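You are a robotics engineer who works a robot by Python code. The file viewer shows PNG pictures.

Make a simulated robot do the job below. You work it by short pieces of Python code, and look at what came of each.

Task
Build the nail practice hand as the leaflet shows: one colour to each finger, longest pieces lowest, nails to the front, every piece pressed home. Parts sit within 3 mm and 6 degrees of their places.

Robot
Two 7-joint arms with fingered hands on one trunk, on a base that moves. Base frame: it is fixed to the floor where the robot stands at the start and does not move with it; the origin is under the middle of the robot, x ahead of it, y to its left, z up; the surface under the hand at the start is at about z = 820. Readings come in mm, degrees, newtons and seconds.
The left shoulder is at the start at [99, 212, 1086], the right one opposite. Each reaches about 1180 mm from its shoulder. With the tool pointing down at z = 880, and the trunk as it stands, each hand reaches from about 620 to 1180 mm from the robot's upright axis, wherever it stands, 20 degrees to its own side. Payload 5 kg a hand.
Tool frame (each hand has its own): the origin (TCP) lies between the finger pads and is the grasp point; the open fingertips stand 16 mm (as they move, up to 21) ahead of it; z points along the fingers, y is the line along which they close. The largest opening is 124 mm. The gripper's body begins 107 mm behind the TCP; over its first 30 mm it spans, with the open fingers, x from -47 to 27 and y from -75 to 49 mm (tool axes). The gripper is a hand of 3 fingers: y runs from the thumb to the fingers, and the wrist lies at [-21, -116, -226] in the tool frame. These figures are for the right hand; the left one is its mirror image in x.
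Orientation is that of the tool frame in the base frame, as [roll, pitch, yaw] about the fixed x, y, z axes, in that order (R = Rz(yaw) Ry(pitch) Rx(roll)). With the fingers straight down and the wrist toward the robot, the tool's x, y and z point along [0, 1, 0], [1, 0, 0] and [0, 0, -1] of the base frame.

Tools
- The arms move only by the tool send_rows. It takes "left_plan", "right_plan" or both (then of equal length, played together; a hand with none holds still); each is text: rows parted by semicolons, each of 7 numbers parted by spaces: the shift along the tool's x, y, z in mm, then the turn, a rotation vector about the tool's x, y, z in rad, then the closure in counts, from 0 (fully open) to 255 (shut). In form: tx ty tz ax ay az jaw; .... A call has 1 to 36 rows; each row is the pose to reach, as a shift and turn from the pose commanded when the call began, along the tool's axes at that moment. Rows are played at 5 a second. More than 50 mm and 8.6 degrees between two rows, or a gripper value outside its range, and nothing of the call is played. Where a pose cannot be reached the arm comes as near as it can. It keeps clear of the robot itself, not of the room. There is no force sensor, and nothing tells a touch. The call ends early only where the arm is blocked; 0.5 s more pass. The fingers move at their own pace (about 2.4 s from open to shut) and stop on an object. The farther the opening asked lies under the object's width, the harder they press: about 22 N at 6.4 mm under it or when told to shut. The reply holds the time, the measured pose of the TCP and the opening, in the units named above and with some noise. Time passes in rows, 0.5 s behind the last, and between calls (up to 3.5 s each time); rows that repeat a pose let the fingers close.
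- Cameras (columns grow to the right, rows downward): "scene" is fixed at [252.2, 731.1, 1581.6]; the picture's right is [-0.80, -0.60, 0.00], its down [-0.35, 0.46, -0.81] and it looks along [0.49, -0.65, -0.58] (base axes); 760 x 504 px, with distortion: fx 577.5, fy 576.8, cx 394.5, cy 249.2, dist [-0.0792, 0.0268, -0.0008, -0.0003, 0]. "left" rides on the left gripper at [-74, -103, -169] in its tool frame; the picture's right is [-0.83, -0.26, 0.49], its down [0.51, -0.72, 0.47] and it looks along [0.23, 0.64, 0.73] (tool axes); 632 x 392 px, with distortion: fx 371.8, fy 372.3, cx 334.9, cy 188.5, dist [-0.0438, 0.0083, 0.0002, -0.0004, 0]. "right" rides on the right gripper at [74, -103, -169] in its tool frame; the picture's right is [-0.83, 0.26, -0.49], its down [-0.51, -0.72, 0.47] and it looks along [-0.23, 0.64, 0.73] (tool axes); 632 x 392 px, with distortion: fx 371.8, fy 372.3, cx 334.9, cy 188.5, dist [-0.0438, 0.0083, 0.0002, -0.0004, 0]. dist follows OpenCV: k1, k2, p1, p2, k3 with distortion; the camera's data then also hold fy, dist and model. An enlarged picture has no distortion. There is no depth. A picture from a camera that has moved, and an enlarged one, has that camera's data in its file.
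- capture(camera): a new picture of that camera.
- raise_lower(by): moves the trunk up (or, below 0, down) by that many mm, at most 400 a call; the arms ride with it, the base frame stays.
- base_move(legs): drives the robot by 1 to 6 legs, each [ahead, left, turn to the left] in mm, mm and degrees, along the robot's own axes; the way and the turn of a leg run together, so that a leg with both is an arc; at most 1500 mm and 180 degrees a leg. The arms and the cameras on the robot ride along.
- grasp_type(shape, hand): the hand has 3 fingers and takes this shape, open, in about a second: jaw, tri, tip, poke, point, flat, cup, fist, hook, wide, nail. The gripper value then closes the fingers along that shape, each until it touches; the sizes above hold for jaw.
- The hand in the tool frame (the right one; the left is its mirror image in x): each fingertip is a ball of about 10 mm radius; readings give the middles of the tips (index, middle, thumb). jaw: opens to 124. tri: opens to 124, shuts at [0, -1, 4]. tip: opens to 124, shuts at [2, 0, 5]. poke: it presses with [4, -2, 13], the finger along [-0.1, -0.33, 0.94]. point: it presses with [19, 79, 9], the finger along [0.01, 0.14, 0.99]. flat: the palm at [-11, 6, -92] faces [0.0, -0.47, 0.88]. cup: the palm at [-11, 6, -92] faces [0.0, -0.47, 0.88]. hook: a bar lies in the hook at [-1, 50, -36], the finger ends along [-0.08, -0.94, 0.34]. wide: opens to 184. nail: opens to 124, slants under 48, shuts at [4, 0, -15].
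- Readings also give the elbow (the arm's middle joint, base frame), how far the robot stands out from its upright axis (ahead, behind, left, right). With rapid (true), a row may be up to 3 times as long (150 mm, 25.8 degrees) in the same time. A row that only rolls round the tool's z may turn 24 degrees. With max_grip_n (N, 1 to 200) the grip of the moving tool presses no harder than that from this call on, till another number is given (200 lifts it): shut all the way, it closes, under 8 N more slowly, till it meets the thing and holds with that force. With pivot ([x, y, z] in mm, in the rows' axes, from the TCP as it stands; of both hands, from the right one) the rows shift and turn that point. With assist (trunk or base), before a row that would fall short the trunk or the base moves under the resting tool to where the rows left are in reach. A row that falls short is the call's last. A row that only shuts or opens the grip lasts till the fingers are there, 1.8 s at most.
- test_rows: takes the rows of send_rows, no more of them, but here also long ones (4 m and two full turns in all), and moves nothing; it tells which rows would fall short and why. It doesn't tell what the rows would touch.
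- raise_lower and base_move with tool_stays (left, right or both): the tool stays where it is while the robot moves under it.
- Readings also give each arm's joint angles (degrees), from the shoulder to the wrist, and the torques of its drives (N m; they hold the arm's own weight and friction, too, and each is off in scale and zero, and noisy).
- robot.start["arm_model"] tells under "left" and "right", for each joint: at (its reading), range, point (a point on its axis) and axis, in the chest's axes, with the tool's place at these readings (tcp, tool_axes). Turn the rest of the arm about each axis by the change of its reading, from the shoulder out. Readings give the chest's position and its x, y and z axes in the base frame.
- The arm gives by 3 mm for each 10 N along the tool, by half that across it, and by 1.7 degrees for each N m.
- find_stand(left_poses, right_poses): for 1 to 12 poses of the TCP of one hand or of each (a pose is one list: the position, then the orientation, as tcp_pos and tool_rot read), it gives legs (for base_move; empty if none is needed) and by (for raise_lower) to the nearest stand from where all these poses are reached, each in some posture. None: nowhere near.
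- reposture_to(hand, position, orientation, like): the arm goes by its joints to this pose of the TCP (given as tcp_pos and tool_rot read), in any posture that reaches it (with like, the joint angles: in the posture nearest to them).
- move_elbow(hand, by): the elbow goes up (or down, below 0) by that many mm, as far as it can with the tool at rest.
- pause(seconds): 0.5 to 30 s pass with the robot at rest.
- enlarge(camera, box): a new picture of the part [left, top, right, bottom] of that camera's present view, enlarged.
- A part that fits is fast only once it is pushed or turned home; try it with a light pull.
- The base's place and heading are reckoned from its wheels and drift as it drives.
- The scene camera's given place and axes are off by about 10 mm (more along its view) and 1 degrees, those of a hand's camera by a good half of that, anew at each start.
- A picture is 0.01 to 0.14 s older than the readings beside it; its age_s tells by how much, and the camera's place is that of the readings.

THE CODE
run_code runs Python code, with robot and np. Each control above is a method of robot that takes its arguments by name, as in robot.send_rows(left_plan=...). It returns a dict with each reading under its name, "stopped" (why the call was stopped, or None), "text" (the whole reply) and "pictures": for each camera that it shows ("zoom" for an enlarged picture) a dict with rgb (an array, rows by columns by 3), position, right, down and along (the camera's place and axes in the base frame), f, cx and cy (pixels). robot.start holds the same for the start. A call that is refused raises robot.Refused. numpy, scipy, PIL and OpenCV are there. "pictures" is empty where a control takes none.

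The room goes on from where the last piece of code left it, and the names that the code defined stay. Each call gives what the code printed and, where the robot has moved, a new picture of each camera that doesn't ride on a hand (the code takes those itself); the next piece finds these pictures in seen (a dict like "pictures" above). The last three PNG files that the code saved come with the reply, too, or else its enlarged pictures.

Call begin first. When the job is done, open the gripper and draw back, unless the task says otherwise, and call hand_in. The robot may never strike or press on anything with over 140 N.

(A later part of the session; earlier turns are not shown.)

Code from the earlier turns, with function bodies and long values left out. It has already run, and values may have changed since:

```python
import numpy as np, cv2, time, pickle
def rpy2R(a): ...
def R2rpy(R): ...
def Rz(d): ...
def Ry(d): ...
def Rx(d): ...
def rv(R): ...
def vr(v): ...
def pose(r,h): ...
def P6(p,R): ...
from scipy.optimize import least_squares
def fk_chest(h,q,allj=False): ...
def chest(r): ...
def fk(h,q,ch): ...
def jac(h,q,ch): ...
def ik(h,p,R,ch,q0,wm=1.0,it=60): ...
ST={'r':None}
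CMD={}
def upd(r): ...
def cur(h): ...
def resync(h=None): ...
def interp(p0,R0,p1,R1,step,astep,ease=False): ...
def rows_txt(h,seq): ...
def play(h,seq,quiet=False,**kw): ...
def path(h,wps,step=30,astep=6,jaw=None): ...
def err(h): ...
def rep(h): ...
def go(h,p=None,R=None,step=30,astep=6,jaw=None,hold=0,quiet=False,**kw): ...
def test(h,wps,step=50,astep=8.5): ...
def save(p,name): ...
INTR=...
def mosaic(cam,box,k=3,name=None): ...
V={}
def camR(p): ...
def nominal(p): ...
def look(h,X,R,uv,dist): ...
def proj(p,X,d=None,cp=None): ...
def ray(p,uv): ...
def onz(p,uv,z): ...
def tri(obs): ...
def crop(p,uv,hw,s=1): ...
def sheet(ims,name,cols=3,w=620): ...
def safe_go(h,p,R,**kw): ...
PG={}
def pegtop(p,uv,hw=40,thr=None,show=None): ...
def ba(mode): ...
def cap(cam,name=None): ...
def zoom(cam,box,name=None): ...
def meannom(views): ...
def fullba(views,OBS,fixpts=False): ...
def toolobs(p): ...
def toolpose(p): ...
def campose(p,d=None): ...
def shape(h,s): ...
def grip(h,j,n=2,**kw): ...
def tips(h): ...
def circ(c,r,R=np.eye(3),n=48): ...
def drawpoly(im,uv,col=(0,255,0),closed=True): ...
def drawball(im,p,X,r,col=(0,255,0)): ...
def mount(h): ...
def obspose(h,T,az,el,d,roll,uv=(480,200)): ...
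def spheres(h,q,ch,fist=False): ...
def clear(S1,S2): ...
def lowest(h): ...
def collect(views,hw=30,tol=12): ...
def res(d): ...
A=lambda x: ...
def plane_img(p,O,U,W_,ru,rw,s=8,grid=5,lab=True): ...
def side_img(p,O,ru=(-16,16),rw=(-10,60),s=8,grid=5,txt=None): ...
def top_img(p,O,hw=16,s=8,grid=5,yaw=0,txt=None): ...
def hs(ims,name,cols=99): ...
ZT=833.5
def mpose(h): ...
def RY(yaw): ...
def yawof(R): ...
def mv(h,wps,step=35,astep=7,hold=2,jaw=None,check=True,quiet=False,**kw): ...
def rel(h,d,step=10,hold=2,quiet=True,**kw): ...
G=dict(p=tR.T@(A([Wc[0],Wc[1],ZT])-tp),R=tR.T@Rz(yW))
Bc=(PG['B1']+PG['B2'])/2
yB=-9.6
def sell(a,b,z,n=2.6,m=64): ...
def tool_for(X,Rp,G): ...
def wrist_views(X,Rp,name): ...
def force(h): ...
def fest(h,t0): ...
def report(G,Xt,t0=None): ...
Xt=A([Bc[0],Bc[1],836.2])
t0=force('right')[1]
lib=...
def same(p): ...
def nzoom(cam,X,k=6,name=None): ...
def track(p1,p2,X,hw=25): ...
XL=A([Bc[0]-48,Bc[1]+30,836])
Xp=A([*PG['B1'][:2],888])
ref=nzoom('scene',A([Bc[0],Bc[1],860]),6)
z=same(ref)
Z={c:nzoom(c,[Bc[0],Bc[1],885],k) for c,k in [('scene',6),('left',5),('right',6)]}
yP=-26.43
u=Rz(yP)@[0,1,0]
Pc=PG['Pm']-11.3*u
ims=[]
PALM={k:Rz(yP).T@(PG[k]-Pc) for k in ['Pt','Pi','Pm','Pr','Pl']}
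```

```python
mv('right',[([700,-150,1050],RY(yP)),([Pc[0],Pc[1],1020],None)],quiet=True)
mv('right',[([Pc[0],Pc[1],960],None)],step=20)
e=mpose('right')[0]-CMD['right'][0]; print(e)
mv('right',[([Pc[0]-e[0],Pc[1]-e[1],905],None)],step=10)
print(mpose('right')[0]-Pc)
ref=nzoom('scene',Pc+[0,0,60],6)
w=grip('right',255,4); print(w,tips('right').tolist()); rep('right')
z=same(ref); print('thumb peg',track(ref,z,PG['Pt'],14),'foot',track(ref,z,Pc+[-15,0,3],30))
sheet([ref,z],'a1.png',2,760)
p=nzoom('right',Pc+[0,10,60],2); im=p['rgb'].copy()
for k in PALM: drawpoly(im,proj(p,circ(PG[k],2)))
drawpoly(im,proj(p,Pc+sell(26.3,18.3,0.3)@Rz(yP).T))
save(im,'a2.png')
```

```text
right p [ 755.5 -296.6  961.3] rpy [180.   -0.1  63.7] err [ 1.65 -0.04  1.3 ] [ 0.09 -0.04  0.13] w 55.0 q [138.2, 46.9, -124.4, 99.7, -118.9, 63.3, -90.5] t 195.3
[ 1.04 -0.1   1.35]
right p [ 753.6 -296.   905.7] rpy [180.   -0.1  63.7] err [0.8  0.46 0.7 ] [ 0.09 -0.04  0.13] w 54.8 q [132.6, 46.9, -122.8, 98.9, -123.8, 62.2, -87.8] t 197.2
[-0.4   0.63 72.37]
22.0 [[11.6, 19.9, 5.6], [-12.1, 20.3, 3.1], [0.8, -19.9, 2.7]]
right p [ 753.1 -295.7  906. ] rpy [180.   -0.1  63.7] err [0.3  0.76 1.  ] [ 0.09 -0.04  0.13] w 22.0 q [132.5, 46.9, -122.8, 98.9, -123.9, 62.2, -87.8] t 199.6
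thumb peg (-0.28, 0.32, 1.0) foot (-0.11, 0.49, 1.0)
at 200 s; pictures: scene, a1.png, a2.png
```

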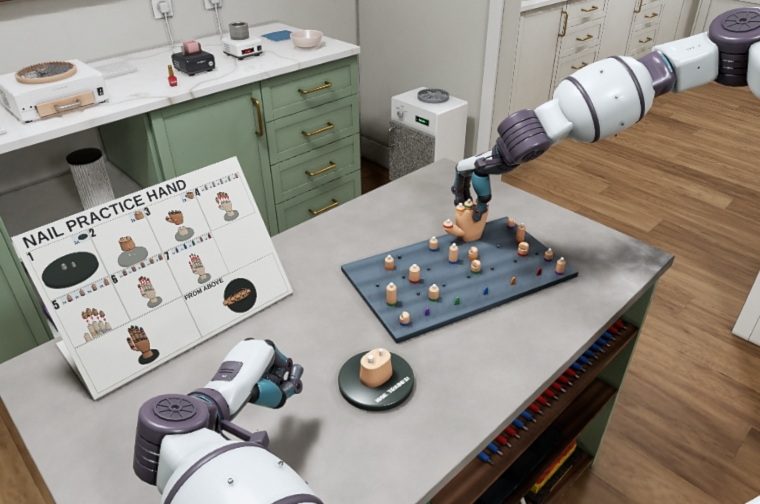

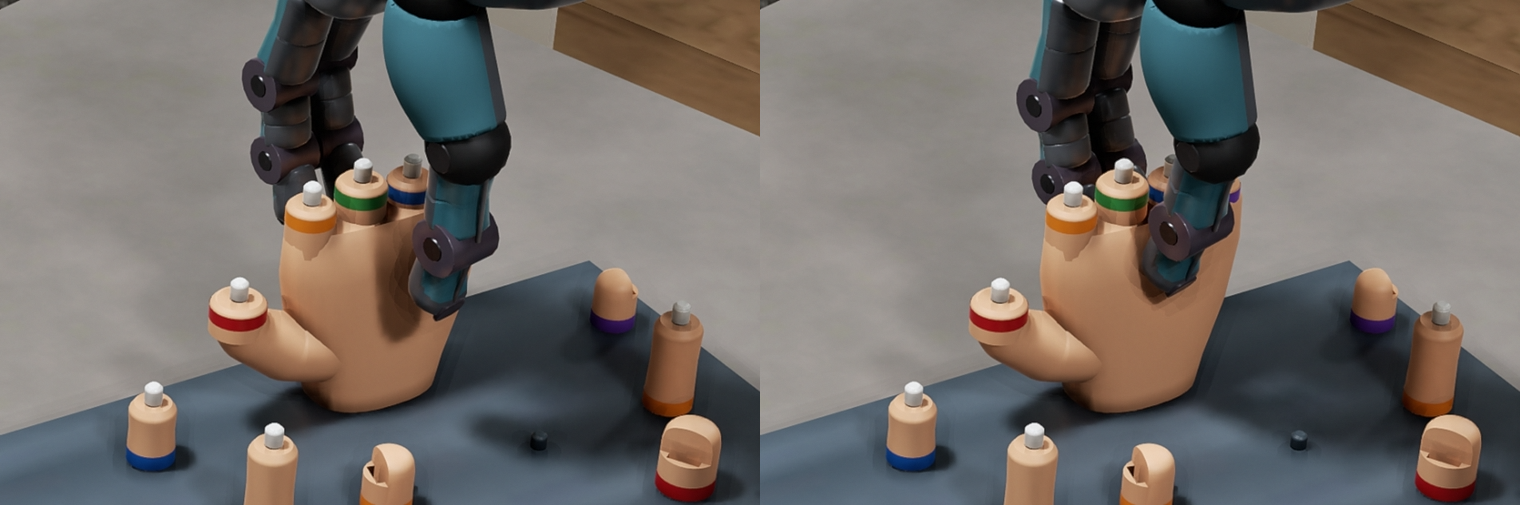

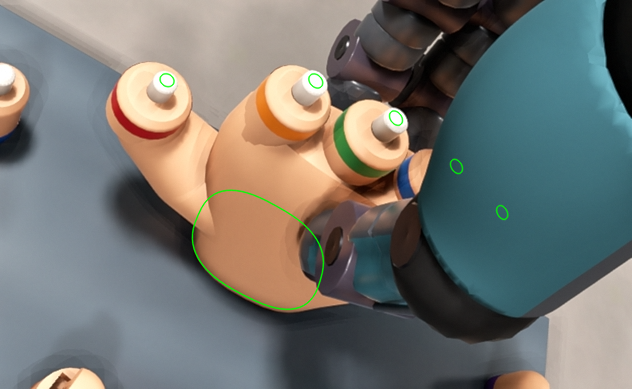

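```python
tp,tR=mpose('right')
G=dict(p=tR.T@(Pc+[-0.5,-0.1,0]-tp),R=tR.T@Rz(yP)); print(G)
rel('right',[0,0,15],step=4); rel('right',[0,0,120],step=25)
def watch(T,az,el,d=300,roll=10,uv=(490,200),dry=False):
    p,R=obspose('left',T,az,el,d,roll,uv)
    ch=chest(ST['r']); q,e,m=ik('left',p,R,ch,ST['r']['left_joint angles'],wm=0)
    S=spheres('left',q,ch,True); low=[round(a[2]-r-820) for a,r in S]
    if dry or min(low)<25: print(p,R2rpy(R),q.round(),round(e),round(m),low); return
    mv('left',[(p,R)],quiet=True,step=25); lw=lowest('left')
    if min(lw)<60: print('left low',lw)
for el,roll in [(10,10),(12,30),(15,30)]: watch([Bc[0],Bc[1],900],110,el,300,roll,dry=True)
```

```text
{'p': array([-1.35,  0.63, 71.98]), 'R': array([[-0.,  1.,  0.],
       [ 1.,  0.,  0.],
       [ 0.,  0., -1.]])}
[713.5  318.46 892.79] [130.52  19.66  29.22] [ 65.  56. -46.  74. 158. -52. -79.] 0 6 [56, 76, 49, 74, 74, 99, 102, 58, 61, 57, 78, 100, 121, 195, 259]
[719.04 313.46 928.52] [130.    -0.07  25.28] [ 66.  57. -43.  77. 155. -54. -93.] 0 9 [93, 114, 86, 112, 115, 110, 125, 102, 105, 92, 105, 117, 130, 201, 262]
[719.6  311.92 933.9 ] [132.99  -0.34  25.27] [ 68.  58. -45.  79. 152. -52. -90.] 0 12 [100, 121, 95, 123, 129, 125, 141, 117, 123, 109, 120, 130, 141, 209, 267]
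at 203 s; pictures: scene
```

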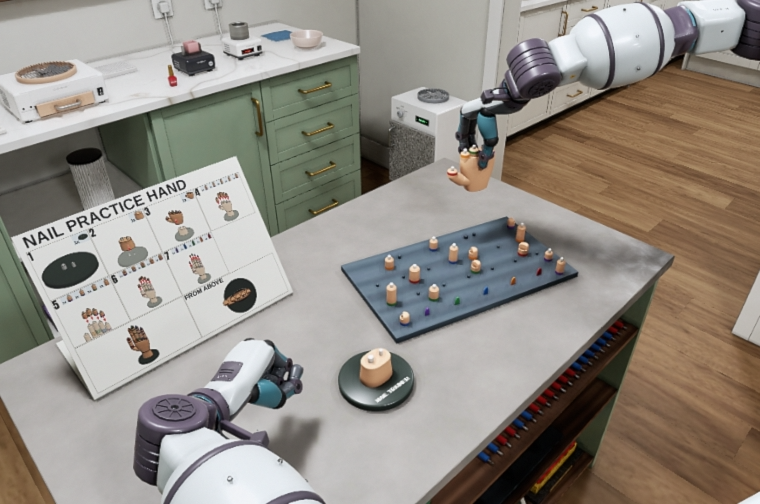

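```python
watch([Bc[0],Bc[1],905],110,12,320,25)
Xt=A([Bc[0]-0.3,Bc[1],880.3])
pt,Rt=tool_for(Xt+[0,0,21],Rz(yB),G)
mv('right',[([700,0,1050],RY(-15)),(pt+[0,0,60],Rt)],quiet=True)
mv('right',[(pt,Rt)],step=12)
def ov(p,curves,s=1.4):
    im=cv2.resize(p['rgb'],None,fx=s,fy=s,interpolation=cv2.INTER_CUBIC)
    for c in curves:
        P,col=c[:2]; drawpoly(im,(proj(p,P)+.5)*s-.5,col,len(c)<3)
    return im
GR,RE=(0,255,0),(255,0,0)
def palm_views(X,Rp,name):
    cv=[(X+sell(26.3,18.3,0.3)@Rp.T,GR)]+[(X+circ(PALM[k],2)@Rp.T,GR) for k in PALM]
    cv+=[(Xt+sell(27,19,-0.5)@Rz(yB).T,RE)]+[(Xt+circ([0,y,z],r_+dr)@Rz(yB).T,RE) for y,r_ in [(11.5,3.5),(-11.5,2)] for z,dr in [(12.4,0),(0,1.5)]]
    ims=[ov(nzoom('left',Xt+[0,0,15],6),cv),ov(nzoom('scene',X+[0,10,45],6),cv),ov(nzoom('right',X+[0,15,55],2),cv),ov(nzoom('left',X+[0,0,70],3),cv)]
    sheet(ims,name,2,900)
Xb,Rb=report(G,Xt); palm_views(Xb,Rb,'a1.png')
```

```text
right p [665.6 187.2 972.8] rpy [179.8  -0.4  80.6] err [ 0.43  1.9  -0.48] [ 0.26 -0.2   0.06] w 21.8 q [130.9, 5.8, -111.0, 94.2, -115.6, 75.6, -75.3] t 209.4
cmd-bottom [ 0.  0. 21.] meas [ 0.15  1.55 20.27] err [-0.09  1.26 -0.73] F  w 21.8
at 209 s; pictures: scene, a1.png
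```

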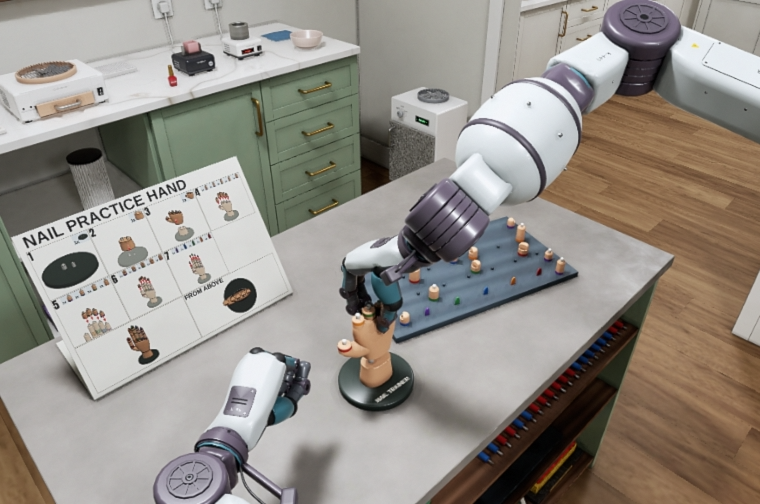

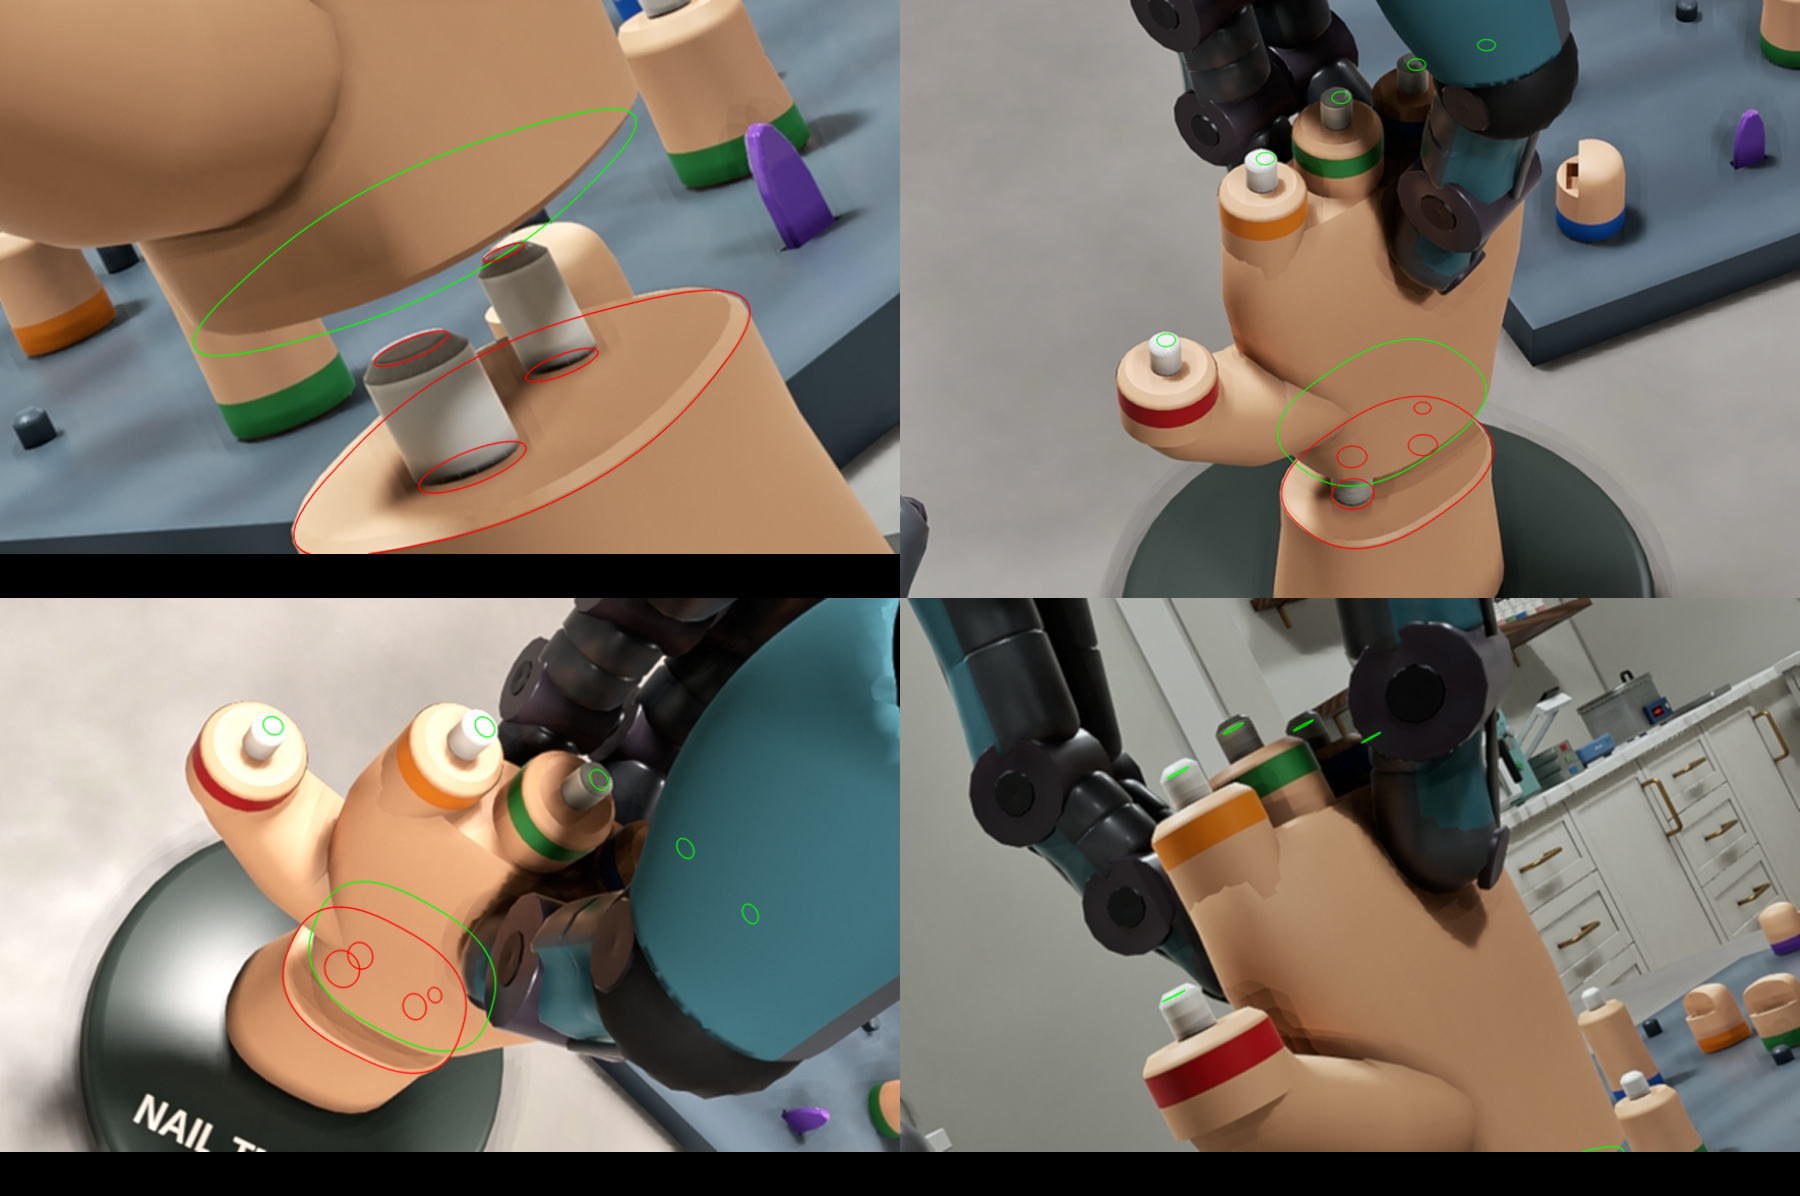

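```python
G['p']=G['p']+[0.3,0,-1.0]
rel('right',[-0.3,-1.6,-6.5],step=2,hold=3)
Xb,Rb=report(G,Xt); palm_views(Xb,Rb,'a1.png')
```

```text
cmd-bottom [-0.25 -1.31 15.5 ] meas [ 0.64 -0.8  14.96] err [ 0.67  0.29 -0.54] F  w 21.8
at 211 s; pictures: scene, a1.png
```

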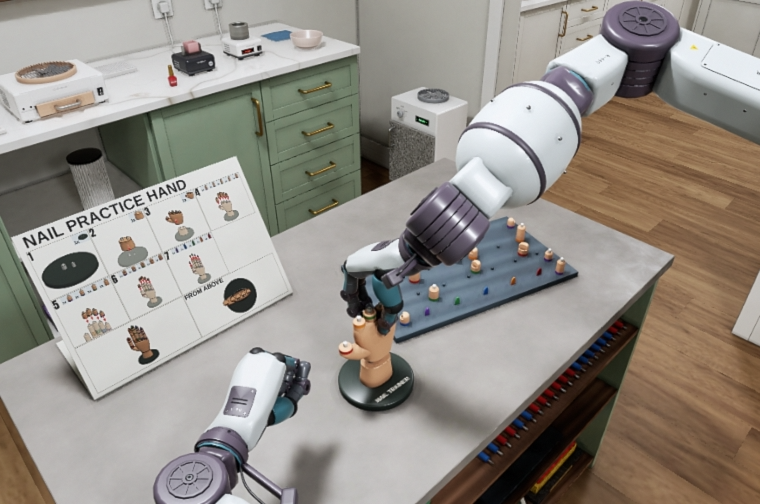

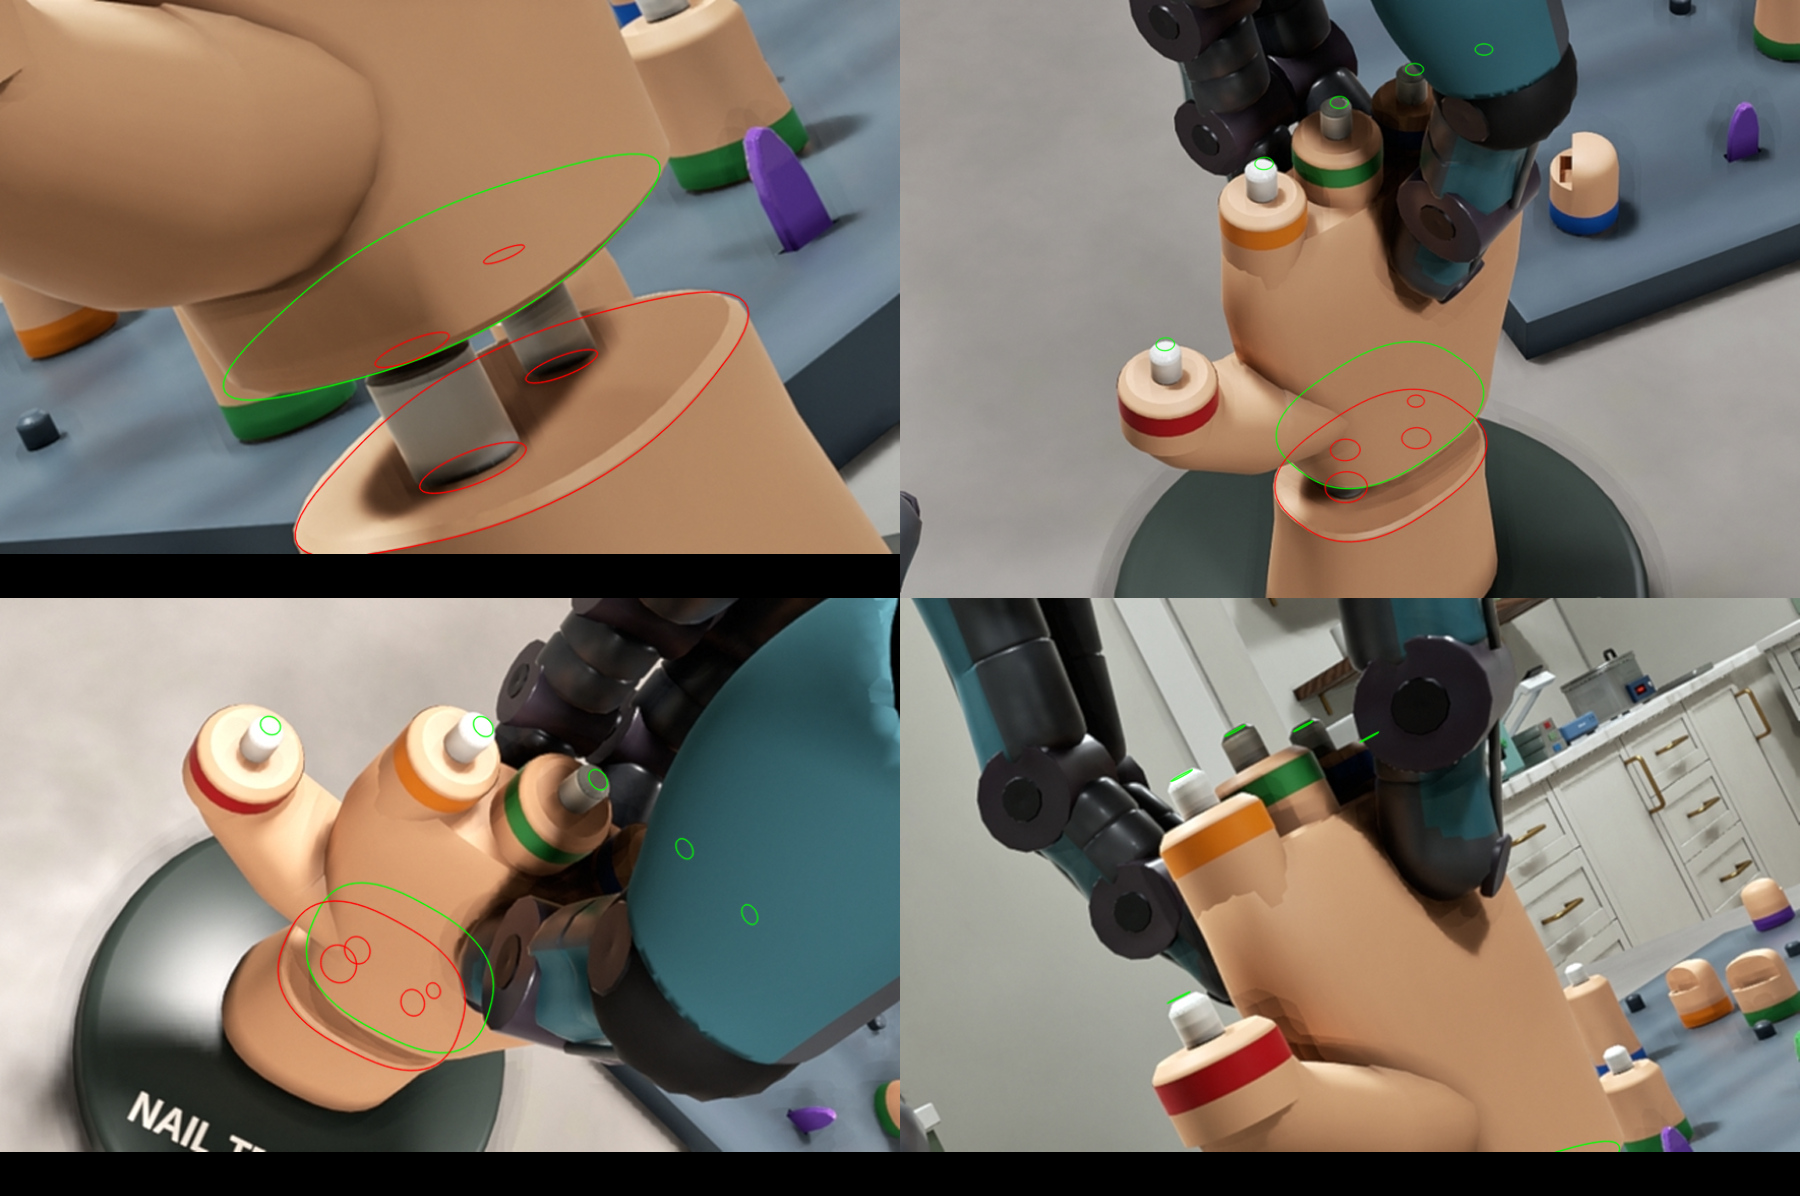

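```python
rel('right',[-0.4,0,-2],step=1.5); t0=force('right')[1]; report(G,Xt,t0)
for i in range(4):
    rel('right',[0,0,-3],step=1.5); Xb,Rb=report(G,Xt,t0)
    if (mpose('right')[0]-CMD['right'][0])[2]>2.5: break
palm_views(Xb,Rb,'a1.png')
```

```text
cmd-bottom [-0.65 -1.31 13.5 ] meas [ 0.65 -1.2  13.34] err [ 1.09 -0.21 -0.16] F [-0. -0. -0.] w 21.8
cmd-bottom [-0.65 -1.31 10.5 ] meas [-0.77 -0.59 10.58] err [-0.49  0.46  0.07] F [2.04 1.12 0.81] w 22.0
cmd-bottom [-0.65 -1.31  7.5 ] meas [-0.32  0.11  6.6 ] err [-0.05  1.11 -0.9 ] F [0.75 0.97 0.5 ] w 21.9
cmd-bottom [-0.65 -1.31  4.5 ] meas [-0.33  0.14  4.25] err [-0.16  1.2  -0.25] F [ 2.5   0.24 -0.49] w 22.0
cmd-bottom [-0.65 -1.31  1.5 ] meas [-0.03 -0.62  1.29] err [ 0.41  0.69 -0.21] F [1.59 1.73 0.43] w 22.0
at 215 s; pictures: scene, a1.png
```

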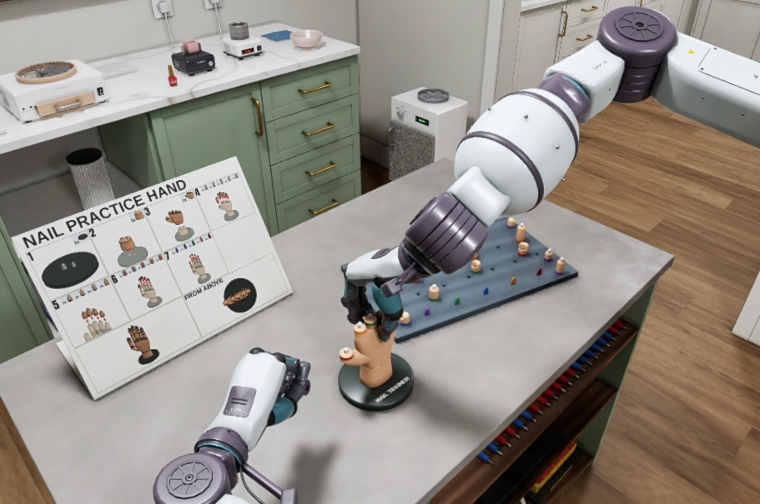

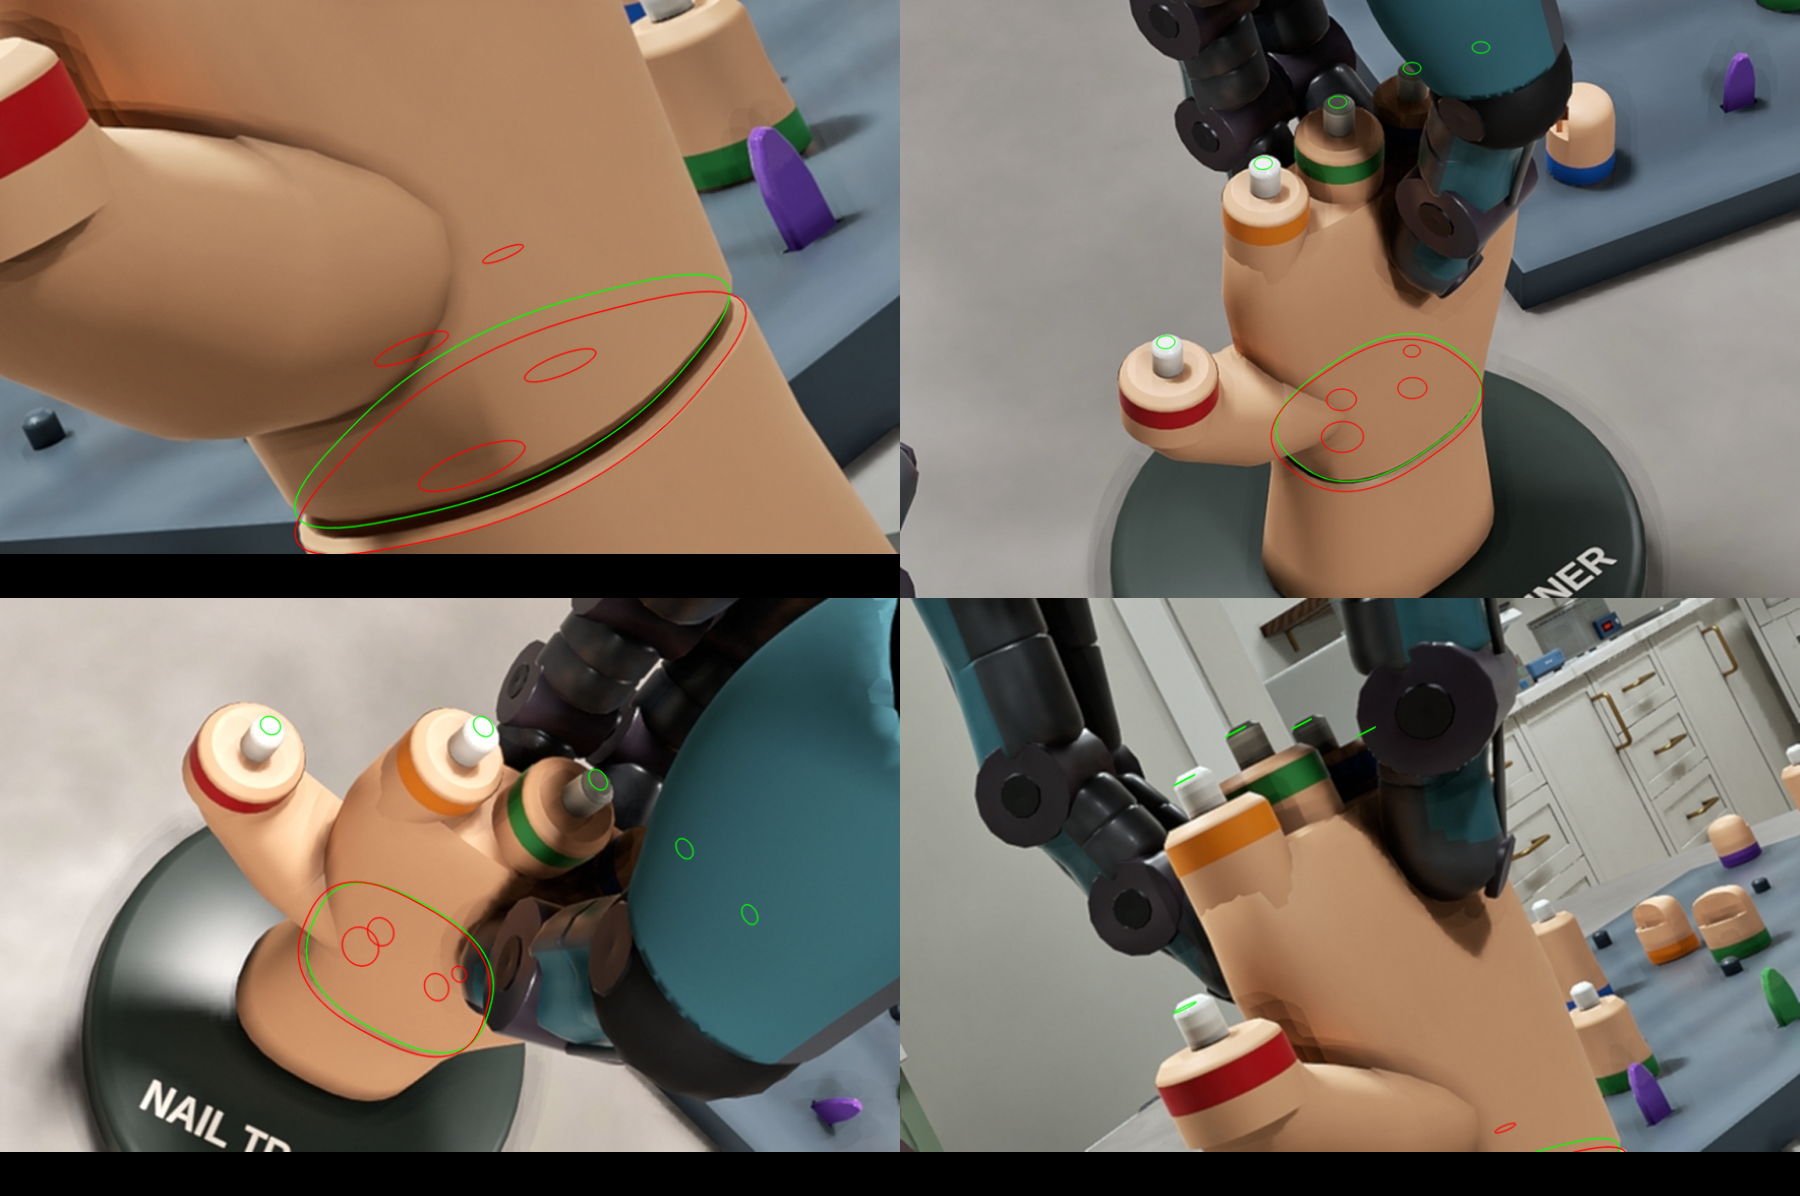

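```python
refL=nzoom('left',Xt+[0,0,5],6); ref=nzoom('scene',Xt+[0,10,35],6); Xth=Xt+Rz(yB)@PALM['Pt']-[0,0,8]
ims=[refL]
for dz in [-2,-2,-2,-2,-2,-1,5,4,1.5,1.5]:
    rel('right',[0,0,dz],step=1.5); Xb,Rb=report(G,Xt,t0); z=same(ref)
    print('     thumb',track(ref,z,Xth,24),'wrist',track(ref,z,Xt+[-10,26,-40],24))
    if dz in(-1,): ims.append(same(refL))
ims.append(same(refL))
sheet(ims,'a1.png',3,632)
```

```text
cmd-bottom [-0.65 -1.31 -0.5 ] meas [ 0.53 -0.36 -0.3 ] err [1.08 0.92 0.2 ] F [ 1.61  0.63 -0.06] w 22.0
     thumb (-1.21, -0.2, 1.0) wrist (0.0, -0.14, 1.0)
cmd-bottom [-0.65 -1.31 -2.5 ] meas [ 0.82 -0.26 -0.6 ] err [1.37 1.02 1.89] F [2.36 1.58 1.81] w 22.0
     thumb (-1.44, -0.45, 1.0) wrist (0.01, -0.28, 1.0)
cmd-bottom [-0.65 -1.31 -4.5 ] meas [-0.07 -0.13 -0.6 ] err [0.32 1.14 3.89] F [4.82 2.29 5.08] w 22.0
     thumb (-1.87, 0.62, 1.0) wrist (-0.02, 0.69, 1.0)
cmd-bottom [-0.65 -1.31 -6.5 ] meas [-0.07 -0.37 -1.03] err [0.21 0.83 5.47] F [8.37 3.68 5.92] w 21.9
     thumb (-1.87, 0.5, 1.0) wrist (-0.02, 0.83, 1.0)
cmd-bottom [-0.65 -1.31 -8.5 ] meas [ 0.09 -0.33 -1.04] err [0.36 0.85 7.46] F [ 8.2   3.2  10.66] w 21.9
     thumb (-1.97, 0.25, 1.0) wrist (-0.16, 0.69, 1.0)
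cmd-bottom [-0.65 -1.31 -9.5 ] meas [ 0.18 -0.3  -1.03] err [0.46 0.89 8.46] F [ 8.18  3.36 10.44] w 21.9
     thumb (-1.97, 0.25, 1.0) wrist (-0.16, 0.83, 1.0)
cmd-bottom [-0.65 -1.31 -4.5 ] meas [-0.27 -0.25 -0.74] err [0.18 1.03 3.75] F [3.32 2.1  5.87] w 21.7
     thumb (-1.75, 0.63, 1.0) wrist (-0.02, 0.69, 1.0)
cmd-bottom [-0.65 -1.31 -0.5 ] meas [ 0.03 -0.93  0.54] err [0.65 0.41 1.04] F [0.87 0.99 2.  ] w 21.0
     thumb (-1.65, 1.0, 1.0) wrist (0.12, 0.7, 1.0)
cmd-bottom [-0.65 -1.31  1.  ] meas [ 0.14 -1.01  0.77] err [ 0.8   0.41 -0.23] F [ 0.07  0.38 -0.46] w 20.7
     thumb (-2.03, 1.1, 1.0) wrist (0.12, 0.7, 1.0)
cmd-bottom [-0.65 -1.31  2.5 ] meas [-1.02 -0.78  3.14] err [-0.4   0.63  0.63] F [-0.39  0.52 -0.98] w 20.7
     thumb (0.59, 2.36, 1.0) wrist (2.45, 1.72, 0.95)
at 224 s; pictures: scene, a1.png
```

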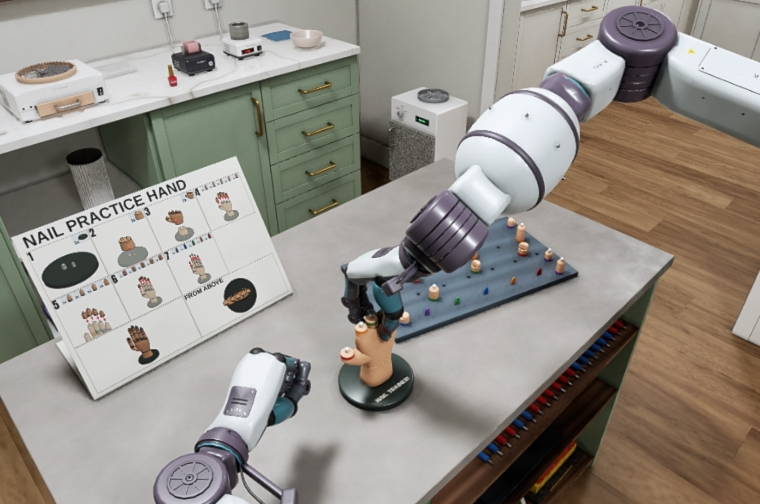

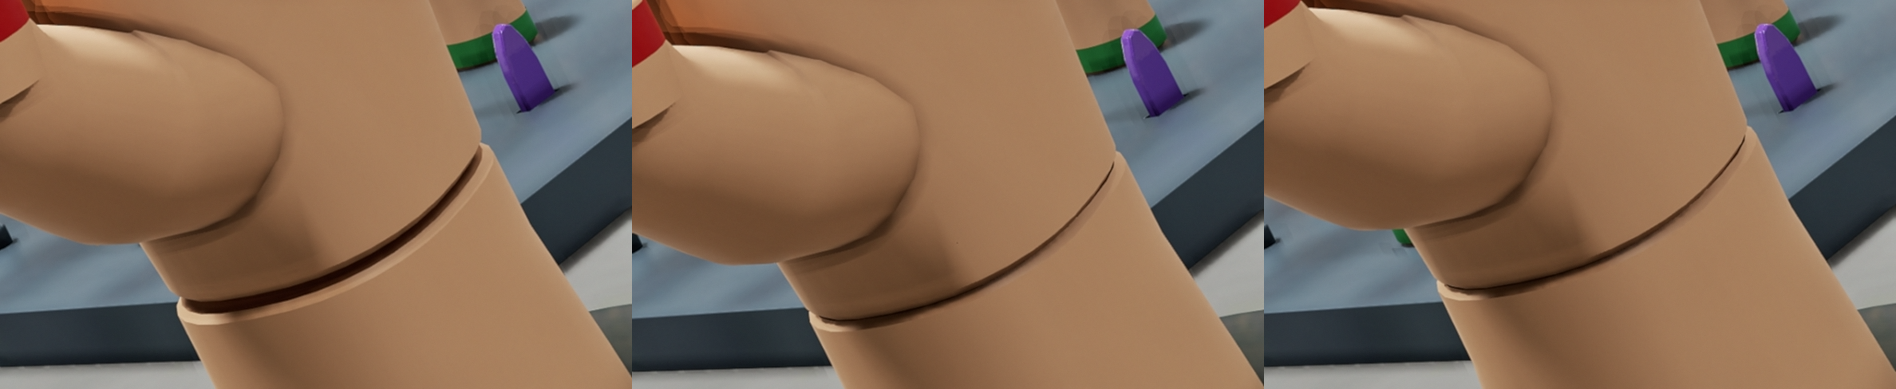

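```python
for dz in [-2,-1.5,-1]:
    rel('right',[0.3,0,dz],step=1); Xb,Rb=report(G,Xt,t0); z=same(ref)
    print('     thumb',track(ref,z,Xth,24),'wrist',track(ref,z,Xt+[-10,26,-40],24))
print(grip('right',150,4))
z=same(ref); print('     thumb',track(ref,z,Xth,24),'wrist',track(ref,z,Xt+[-10,26,-40],24))
rel('right',[0,0,45],step=8); rel('right',[0,0,50],step=25)
z=same(ref); print('     thumb',track(ref,z,Xth,24),'wrist',track(ref,z,Xt+[-10,26,-40],24))
mv('right',[([640,60,1080],None)])
watch([Bc[0],Bc[1],985],120,15,320,20)
Z={c:nzoom(c,Xt+[0,15,80],k) for c,k in [('scene',6),('left',3),('right',3)]}
sheet(list(Z.values()),'a1.png',3,632)
```

```text
cmd-bottom [-0.35 -1.31  0.5 ] meas [-0.17 -1.7   0.78] err [ 0.15 -0.31  0.28] F [0.   0.5  0.37] w 20.7
     thumb (-1.93, 1.48, 1.0) wrist (0.4, 0.56, 1.0)
cmd-bottom [-0.05 -1.31 -1.  ] meas [-0.65 -1.75  0.09] err [-0.67 -0.3   1.09] F [1.37 1.08 0.65] w 20.7
     thumb (-1.62, 2.47, 1.0) wrist (0.4, 0.7, 0.99)
cmd-bottom [ 0.25 -1.31 -2.  ] meas [-0.22 -1.31 -0.29] err [-0.55  0.08  1.71] F [3.62 1.63 1.69] w 20.8
     thumb (-2.06, 1.71, 1.0) wrist (0.26, 0.7, 1.0)
51.0
     thumb (-1.82, -0.23, 1.0) wrist (-0.01, 0.42, 1.0)
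     thumb (-1.82, -0.23, 1.0) wrist (-0.01, 0.42, 1.0)
right p [ 639.4   58.3 1078.7] rpy [179.8   0.   80.7] err [-0.6 -1.7 -1.3] [-0.13 -0.13  0.16] w 51.2 q [140.4, 22.4, -108.2, 108.7, -110.2, 78.2, -81.0] t 234.0
at 235 s; pictures: scene, a1.png
```

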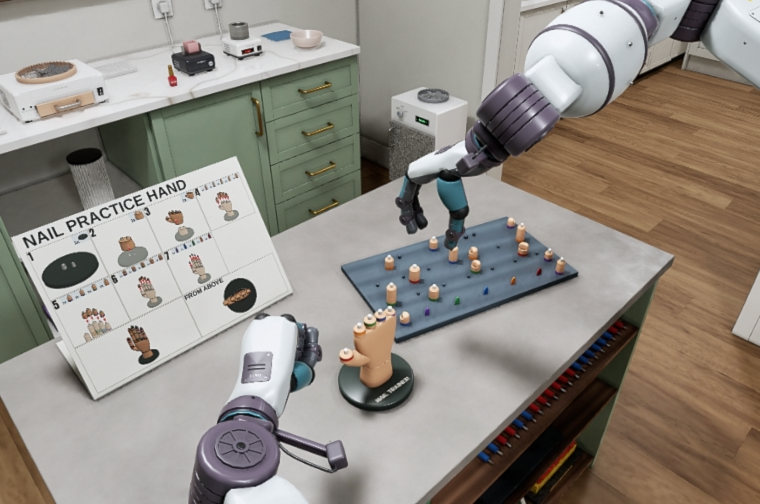

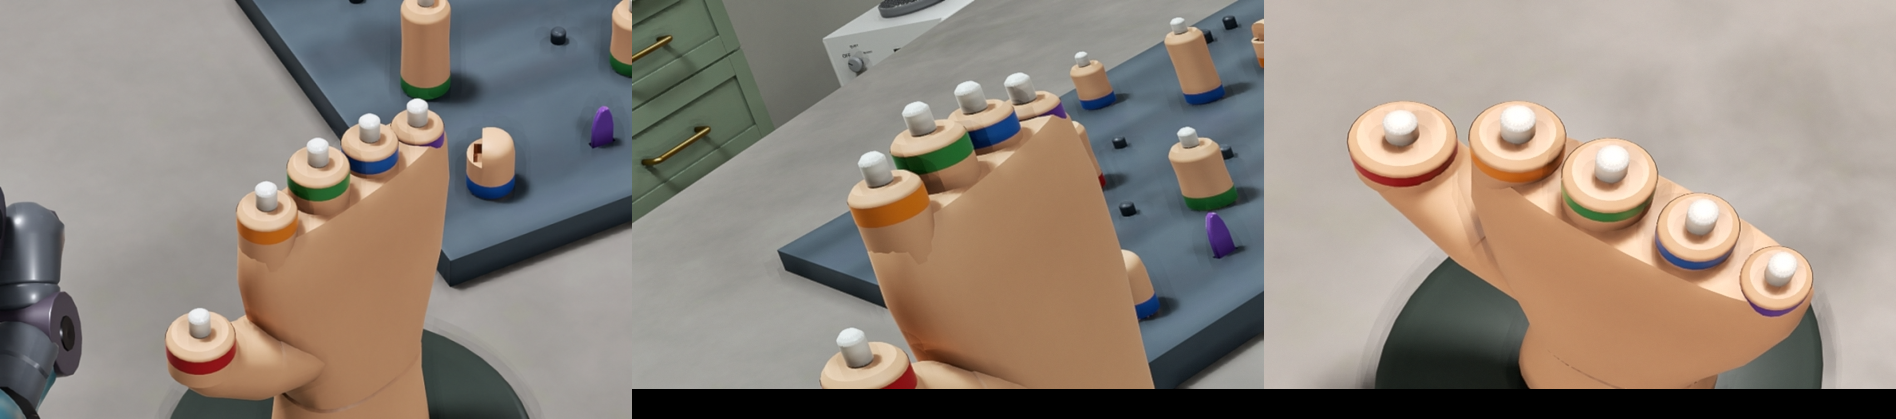

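```python
lib = r'''
RAD=dict(V=8.75,B=9.25,G=10.,O=9.5,R=11.)
LEN=dict(Vp=33,Bp=41,Gp=44,Op=40,Rp=35,Vm=22,Bm=27,Gm=29,Om=26)
def axR(t): return vr(np.radians([t[0],t[1],0]))
def viewang(o,X,R):
    d=R.T@(o-X); return np.arctan2(d[1],d[0]), np.hypot(d[0],d[1]), d[2]
def c_sides(o,X,R,zs,rs):
    a,D,_=viewang(o,X,R); P=[];N=[]
    for sg in (1,-1):
        b=a+sg*np.arccos(np.clip(A(rs)/D,0,1)); n=np.c_[np.cos(b),np.sin(b),0*b]
        P.append(X+(n*A(rs)[:,None]+np.outer(zs,[0,0,1]))@R.T); N.append(np.tile(R[:,2],(len(zs),1)))
    return np.vstack(P),np.vstack(N)
def c_arc(o,X,R,z,r,a0,a1,n):
    a,D,_=viewang(o,X,R); b=a+np.radians(np.linspace(a0,a1,n))
    return X+np.c_[r*np.cos(b),r*np.sin(b),z+0*b]@R.T, np.c_[-np.sin(b),np.cos(b),0*b]@R.T
def cat(L): return np.vstack([l[0] for l in L]),np.vstack([l[1] for l in L])
def rprof(r,L,z): return np.interp(z,[0,1.5,7,L*.5,L-3,L],[r-1,r,r,r*.94,r*.985,r-3])
def c_peg(o,X,R,L):
    zs=np.linspace(L+2,L+5.5,7)
    return cat([c_sides(o,X,R,zs,3.5+0*zs),c_arc(o,X,R,L+7.5,2.0,140,220,7),c_arc(o,X,R,L+0.1,3.5,-50,50,6)])
def c_piece(o,X,R,r,L,z0=2.5,z1=None,band=True,peg=True):
    zs=np.arange(z0,L-3.4 if z1 is None else z1,1.0); C=[c_sides(o,X,R,zs,rprof(r,L,zs))]
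    if band: C.append(c_arc(o,X,R,7,r,-70,70,24))
    if peg: C.append(c_peg(o,X,R,L))
    return cat(C)
def find_edges(p,P,T,rng,cp=None):
    cp=cp or campose(p)
    if 'lab' not in p:
        im=p['rgb'].astype(np.float32); lg=np.log(im+25)
        l=lg.mean(2,keepdims=True); p['lab']=cv2.GaussianBlur(np.concatenate([l*0.9,(lg-l)*2.0],2),(0,0),0.9)
    uv=proj(p,P,cp=cp); t=proj(p,P+0.1*T,cp=cp)-uv; t/=np.linalg.norm(t,axis=1)[:,None]+1e-12; n=np.c_[-t[:,1],t[:,0]]
    sc=p['f']/np.linalg.norm(P.mean(0)-cp[0]); m=max(3,int(np.ceil(rng*sc*2)))
    s=np.arange(-m-1,m+2)*0.5; pr=0
    for k in (-1.5,0,1.5):
        q=(uv[:,None]+s[None,:,None]*n[:,None]+k*t[:,None]).astype(np.float32)
        pr=pr+cv2.remap(p['lab'],q[...,0],q[...,1],cv2.INTER_LINEAR,borderMode=cv2.BORDER_REPLICATE)/3
    g=np.linalg.norm(pr[:,2:]-pr[:,:-2],axis=2); s=s[1:-1]
    pk=np.zeros_like(g); pk[:,1:-1]=np.where((g[:,1:-1]>=g[:,2:])&(g[:,1:-1]>g[:,:-2]),g[:,1:-1],0)
    i=np.argmax(np.sqrt(pk)*np.exp(-0.5*(s/(0.8*rng*sc))**2),1); i=np.clip(i,1,len(s)-2); k=np.arange(len(P))
    a,b,c=g[k,i-1],g[k,i],g[k,i+1]; off=s[i]+0.5*np.clip(0.5*(a-c)/np.minimum(a-2*b+c,-1e-9),-1,1)
    H,W=p['rgb'].shape[:2]
    w=np.clip((pk[k,i]-0.012)/0.04,0,1)*((uv[:,0]>3)&(uv[:,0]<W-4)&(uv[:,1]>3)&(uv[:,1]<H-4))
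    return uv+off[:,None]*n,n,w,sc
def rayballs(o,P,balls):
    d=P-o; L=np.linalg.norm(d,axis=1); d=d/L[:,None]; hid=np.zeros(len(P),bool)
    for c,r in balls:
        t=d@(c-o); hid|=(t<L-1.0)&(np.linalg.norm(o+t[:,None]*d-c,axis=1)<r)
    return hid
def efit(views,model,x0,sig,camsig=None,rngs=(2.0,1.2,0.7,0.5),balls=(),es=0.12,xp=None):
    nx=len(x0); camsig=camsig or [1e-3]*len(views); CP=[campose(p) for p in views]
    x=np.r_[x0,np.zeros(3*len(views))]; xprior=np.r_[x0 if xp is None else xp,np.zeros(3*len(views))]; sg=np.r_[sig,np.repeat(camsig,3)]
    cpi=lambda x,i:(CP[i][0]+x[nx+3*i:nx+3*i+3],CP[i][1])
    for rng in rngs:
        E=[]
        for i,p in enumerate(views):
            P,T=model(x[:nx],CP[i][0],p); q,n,w,sc=find_edges(p,P,T,rng,cpi(x,i))
            b=balls(x[:nx]) if callable(balls) else balls
            if len(b): w=w*~rayballs(CP[i][0],P,b)
            E.append((q,n,w,sc))
        c=max(0.25*rng,es)
        def res(x):
            out=[]
            for i,p in enumerate(views):
                q,n,w,sc=E[i]; e=((proj(p,model(x[:nx],CP[i][0],p)[0],cp=cpi(x,i))-q)*n).sum(1)/sc
                out.append(0.5*w*np.sign(e)*np.sqrt(np.log1p((e/c)**2))*c/es)
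            return np.concatenate(out+[(x-xprior)/sg])
        s=least_squares(res,x,x_scale=np.minimum(sg,1),max_nfev=30,diff_step=None); x=s.x
    cov=np.linalg.inv(s.jac.T@s.jac)
    info=[]
    for i,p in enumerate(views):
        q,n,w,sc=E[i]; uv=proj(p,model(x[:nx],CP[i][0],p)[0],cp=cpi(x,i)); e=((uv-q)*n).sum(1)/sc
        info.append(dict(uv=uv,e=e,w=w,cp=cpi(x,i),p=p,inl=(w>0.3)&(abs(e)<0.25)))
    return x[:nx],cov[:nx,:nx],info
def show_fit(info,size=420,pad=25,extra=None):
    ims=[]
    for f in info:
        uv=f['uv']; c=(uv.min(0)+uv.max(0))/2; hw=(uv.max(0)-uv.min(0)).max()/2*1.15+pad*0.4; s=size/2/hw
        im=crop(f['p'],c,hw,s); im=cv2.resize(im,(size,size)) if im.shape[0]!=size else im
        for u,w,k in zip((uv-c)*s+size/2,f['w'],f['inl']):
            cv2.circle(im,tuple(int(v) for v in np.round(u*16)),20,(0,255,0) if k else ((255,0,0) if w>0.3 else (0,160,255)),-1,cv2.LINE_AA,4)
        if extra is not None:
            for P,col in extra: drawpoly(im,(proj(f['p'],P,cp=f['cp'])-c)*s+size/2,col)
        ims.append(im)
    return ims
'''
open('lib12.py','w').write(lib); exec(lib)
def visible(v,X,m=40):
    uv=proj(V[v],X); H,W=V[v]['rgb'].shape[:2]
    if v[0]=='r' and uv[0]>930 and uv[1]>700: return False
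    if v[0]=='r' and uv[0]>1080: return False
    return m<uv[0]<W-m and m<uv[1]<H-m
POS={};ims=[]
for k in LEN:
    X0=A([*PG[k][:2],ZT]); vs=[v for v in V if v[:2]!='lb' and visible(v,X0+[0,0,20],70)]
    L0=LEN[k]; zs=np.arange(2.5,L0-3.4,1.0)
    def model(x,o,p):
        X=x[:3]; I=np.eye(3); return cat([c_sides(o,X,I,zs,rprof(x[3],L0,zs)),c_arc(o,X,I,7,x[3],-70,70,24),c_peg(o,X,I,x[4])])
    x,cov,info=efit([V[v] for v in vs],model,np.r_[X0,RAD[k[0]],L0],[1,1,1,1,2],rngs=(1.2,0.7,0.5))
    print(k,x,len(vs),'peg top',round(x[2]+x[4]+7.5,2),PG[k]); POS[k]=x[:3]; ims+=show_fit(info[-3:],200)
sheet(ims,'a1.png',9,200)
```

```text
Vp [ 525.01 -288.47  834.13    9.07   32.73] 4 peg top 874.36 [ 525.68 -288.31  873.46]
Bp [ 733.79 -186.58  833.99    9.48   41.25] 19 peg top 882.74 [ 733.85 -186.36  881.22]
Gp [760.4    8.14 833.82  10.07  44.44] 20 peg top 885.75 [760.55   8.26 884.32]
Op [ 650.83 -353.37  833.97    9.84   39.97] 5 peg top 881.44 [ 650.95 -352.92  880.23]
Rp [764.79 -80.27 834.16  11.21  35.04] 19 peg top 876.7 [764.84 -80.07 875.32]
Vm [ 564.95 -319.95  834.01    9.02   21.68] 4 peg top 863.19 [ 565.46 -319.77  862.19]
Bm [ 794.84 -201.76  834.02    9.51   27.07] 17 peg top 868.58 [ 794.92 -201.38  867.3 ]
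Gm [699.58 -53.91 834.05  10.21  28.86] 19 peg top 870.41 [699.69 -53.71 869.29]
Om [834.33 -85.67 834.22   9.8   25.99] 18 peg top 867.71 [834.32 -85.44 866.34]
at 235 s; pictures: a1.png
```

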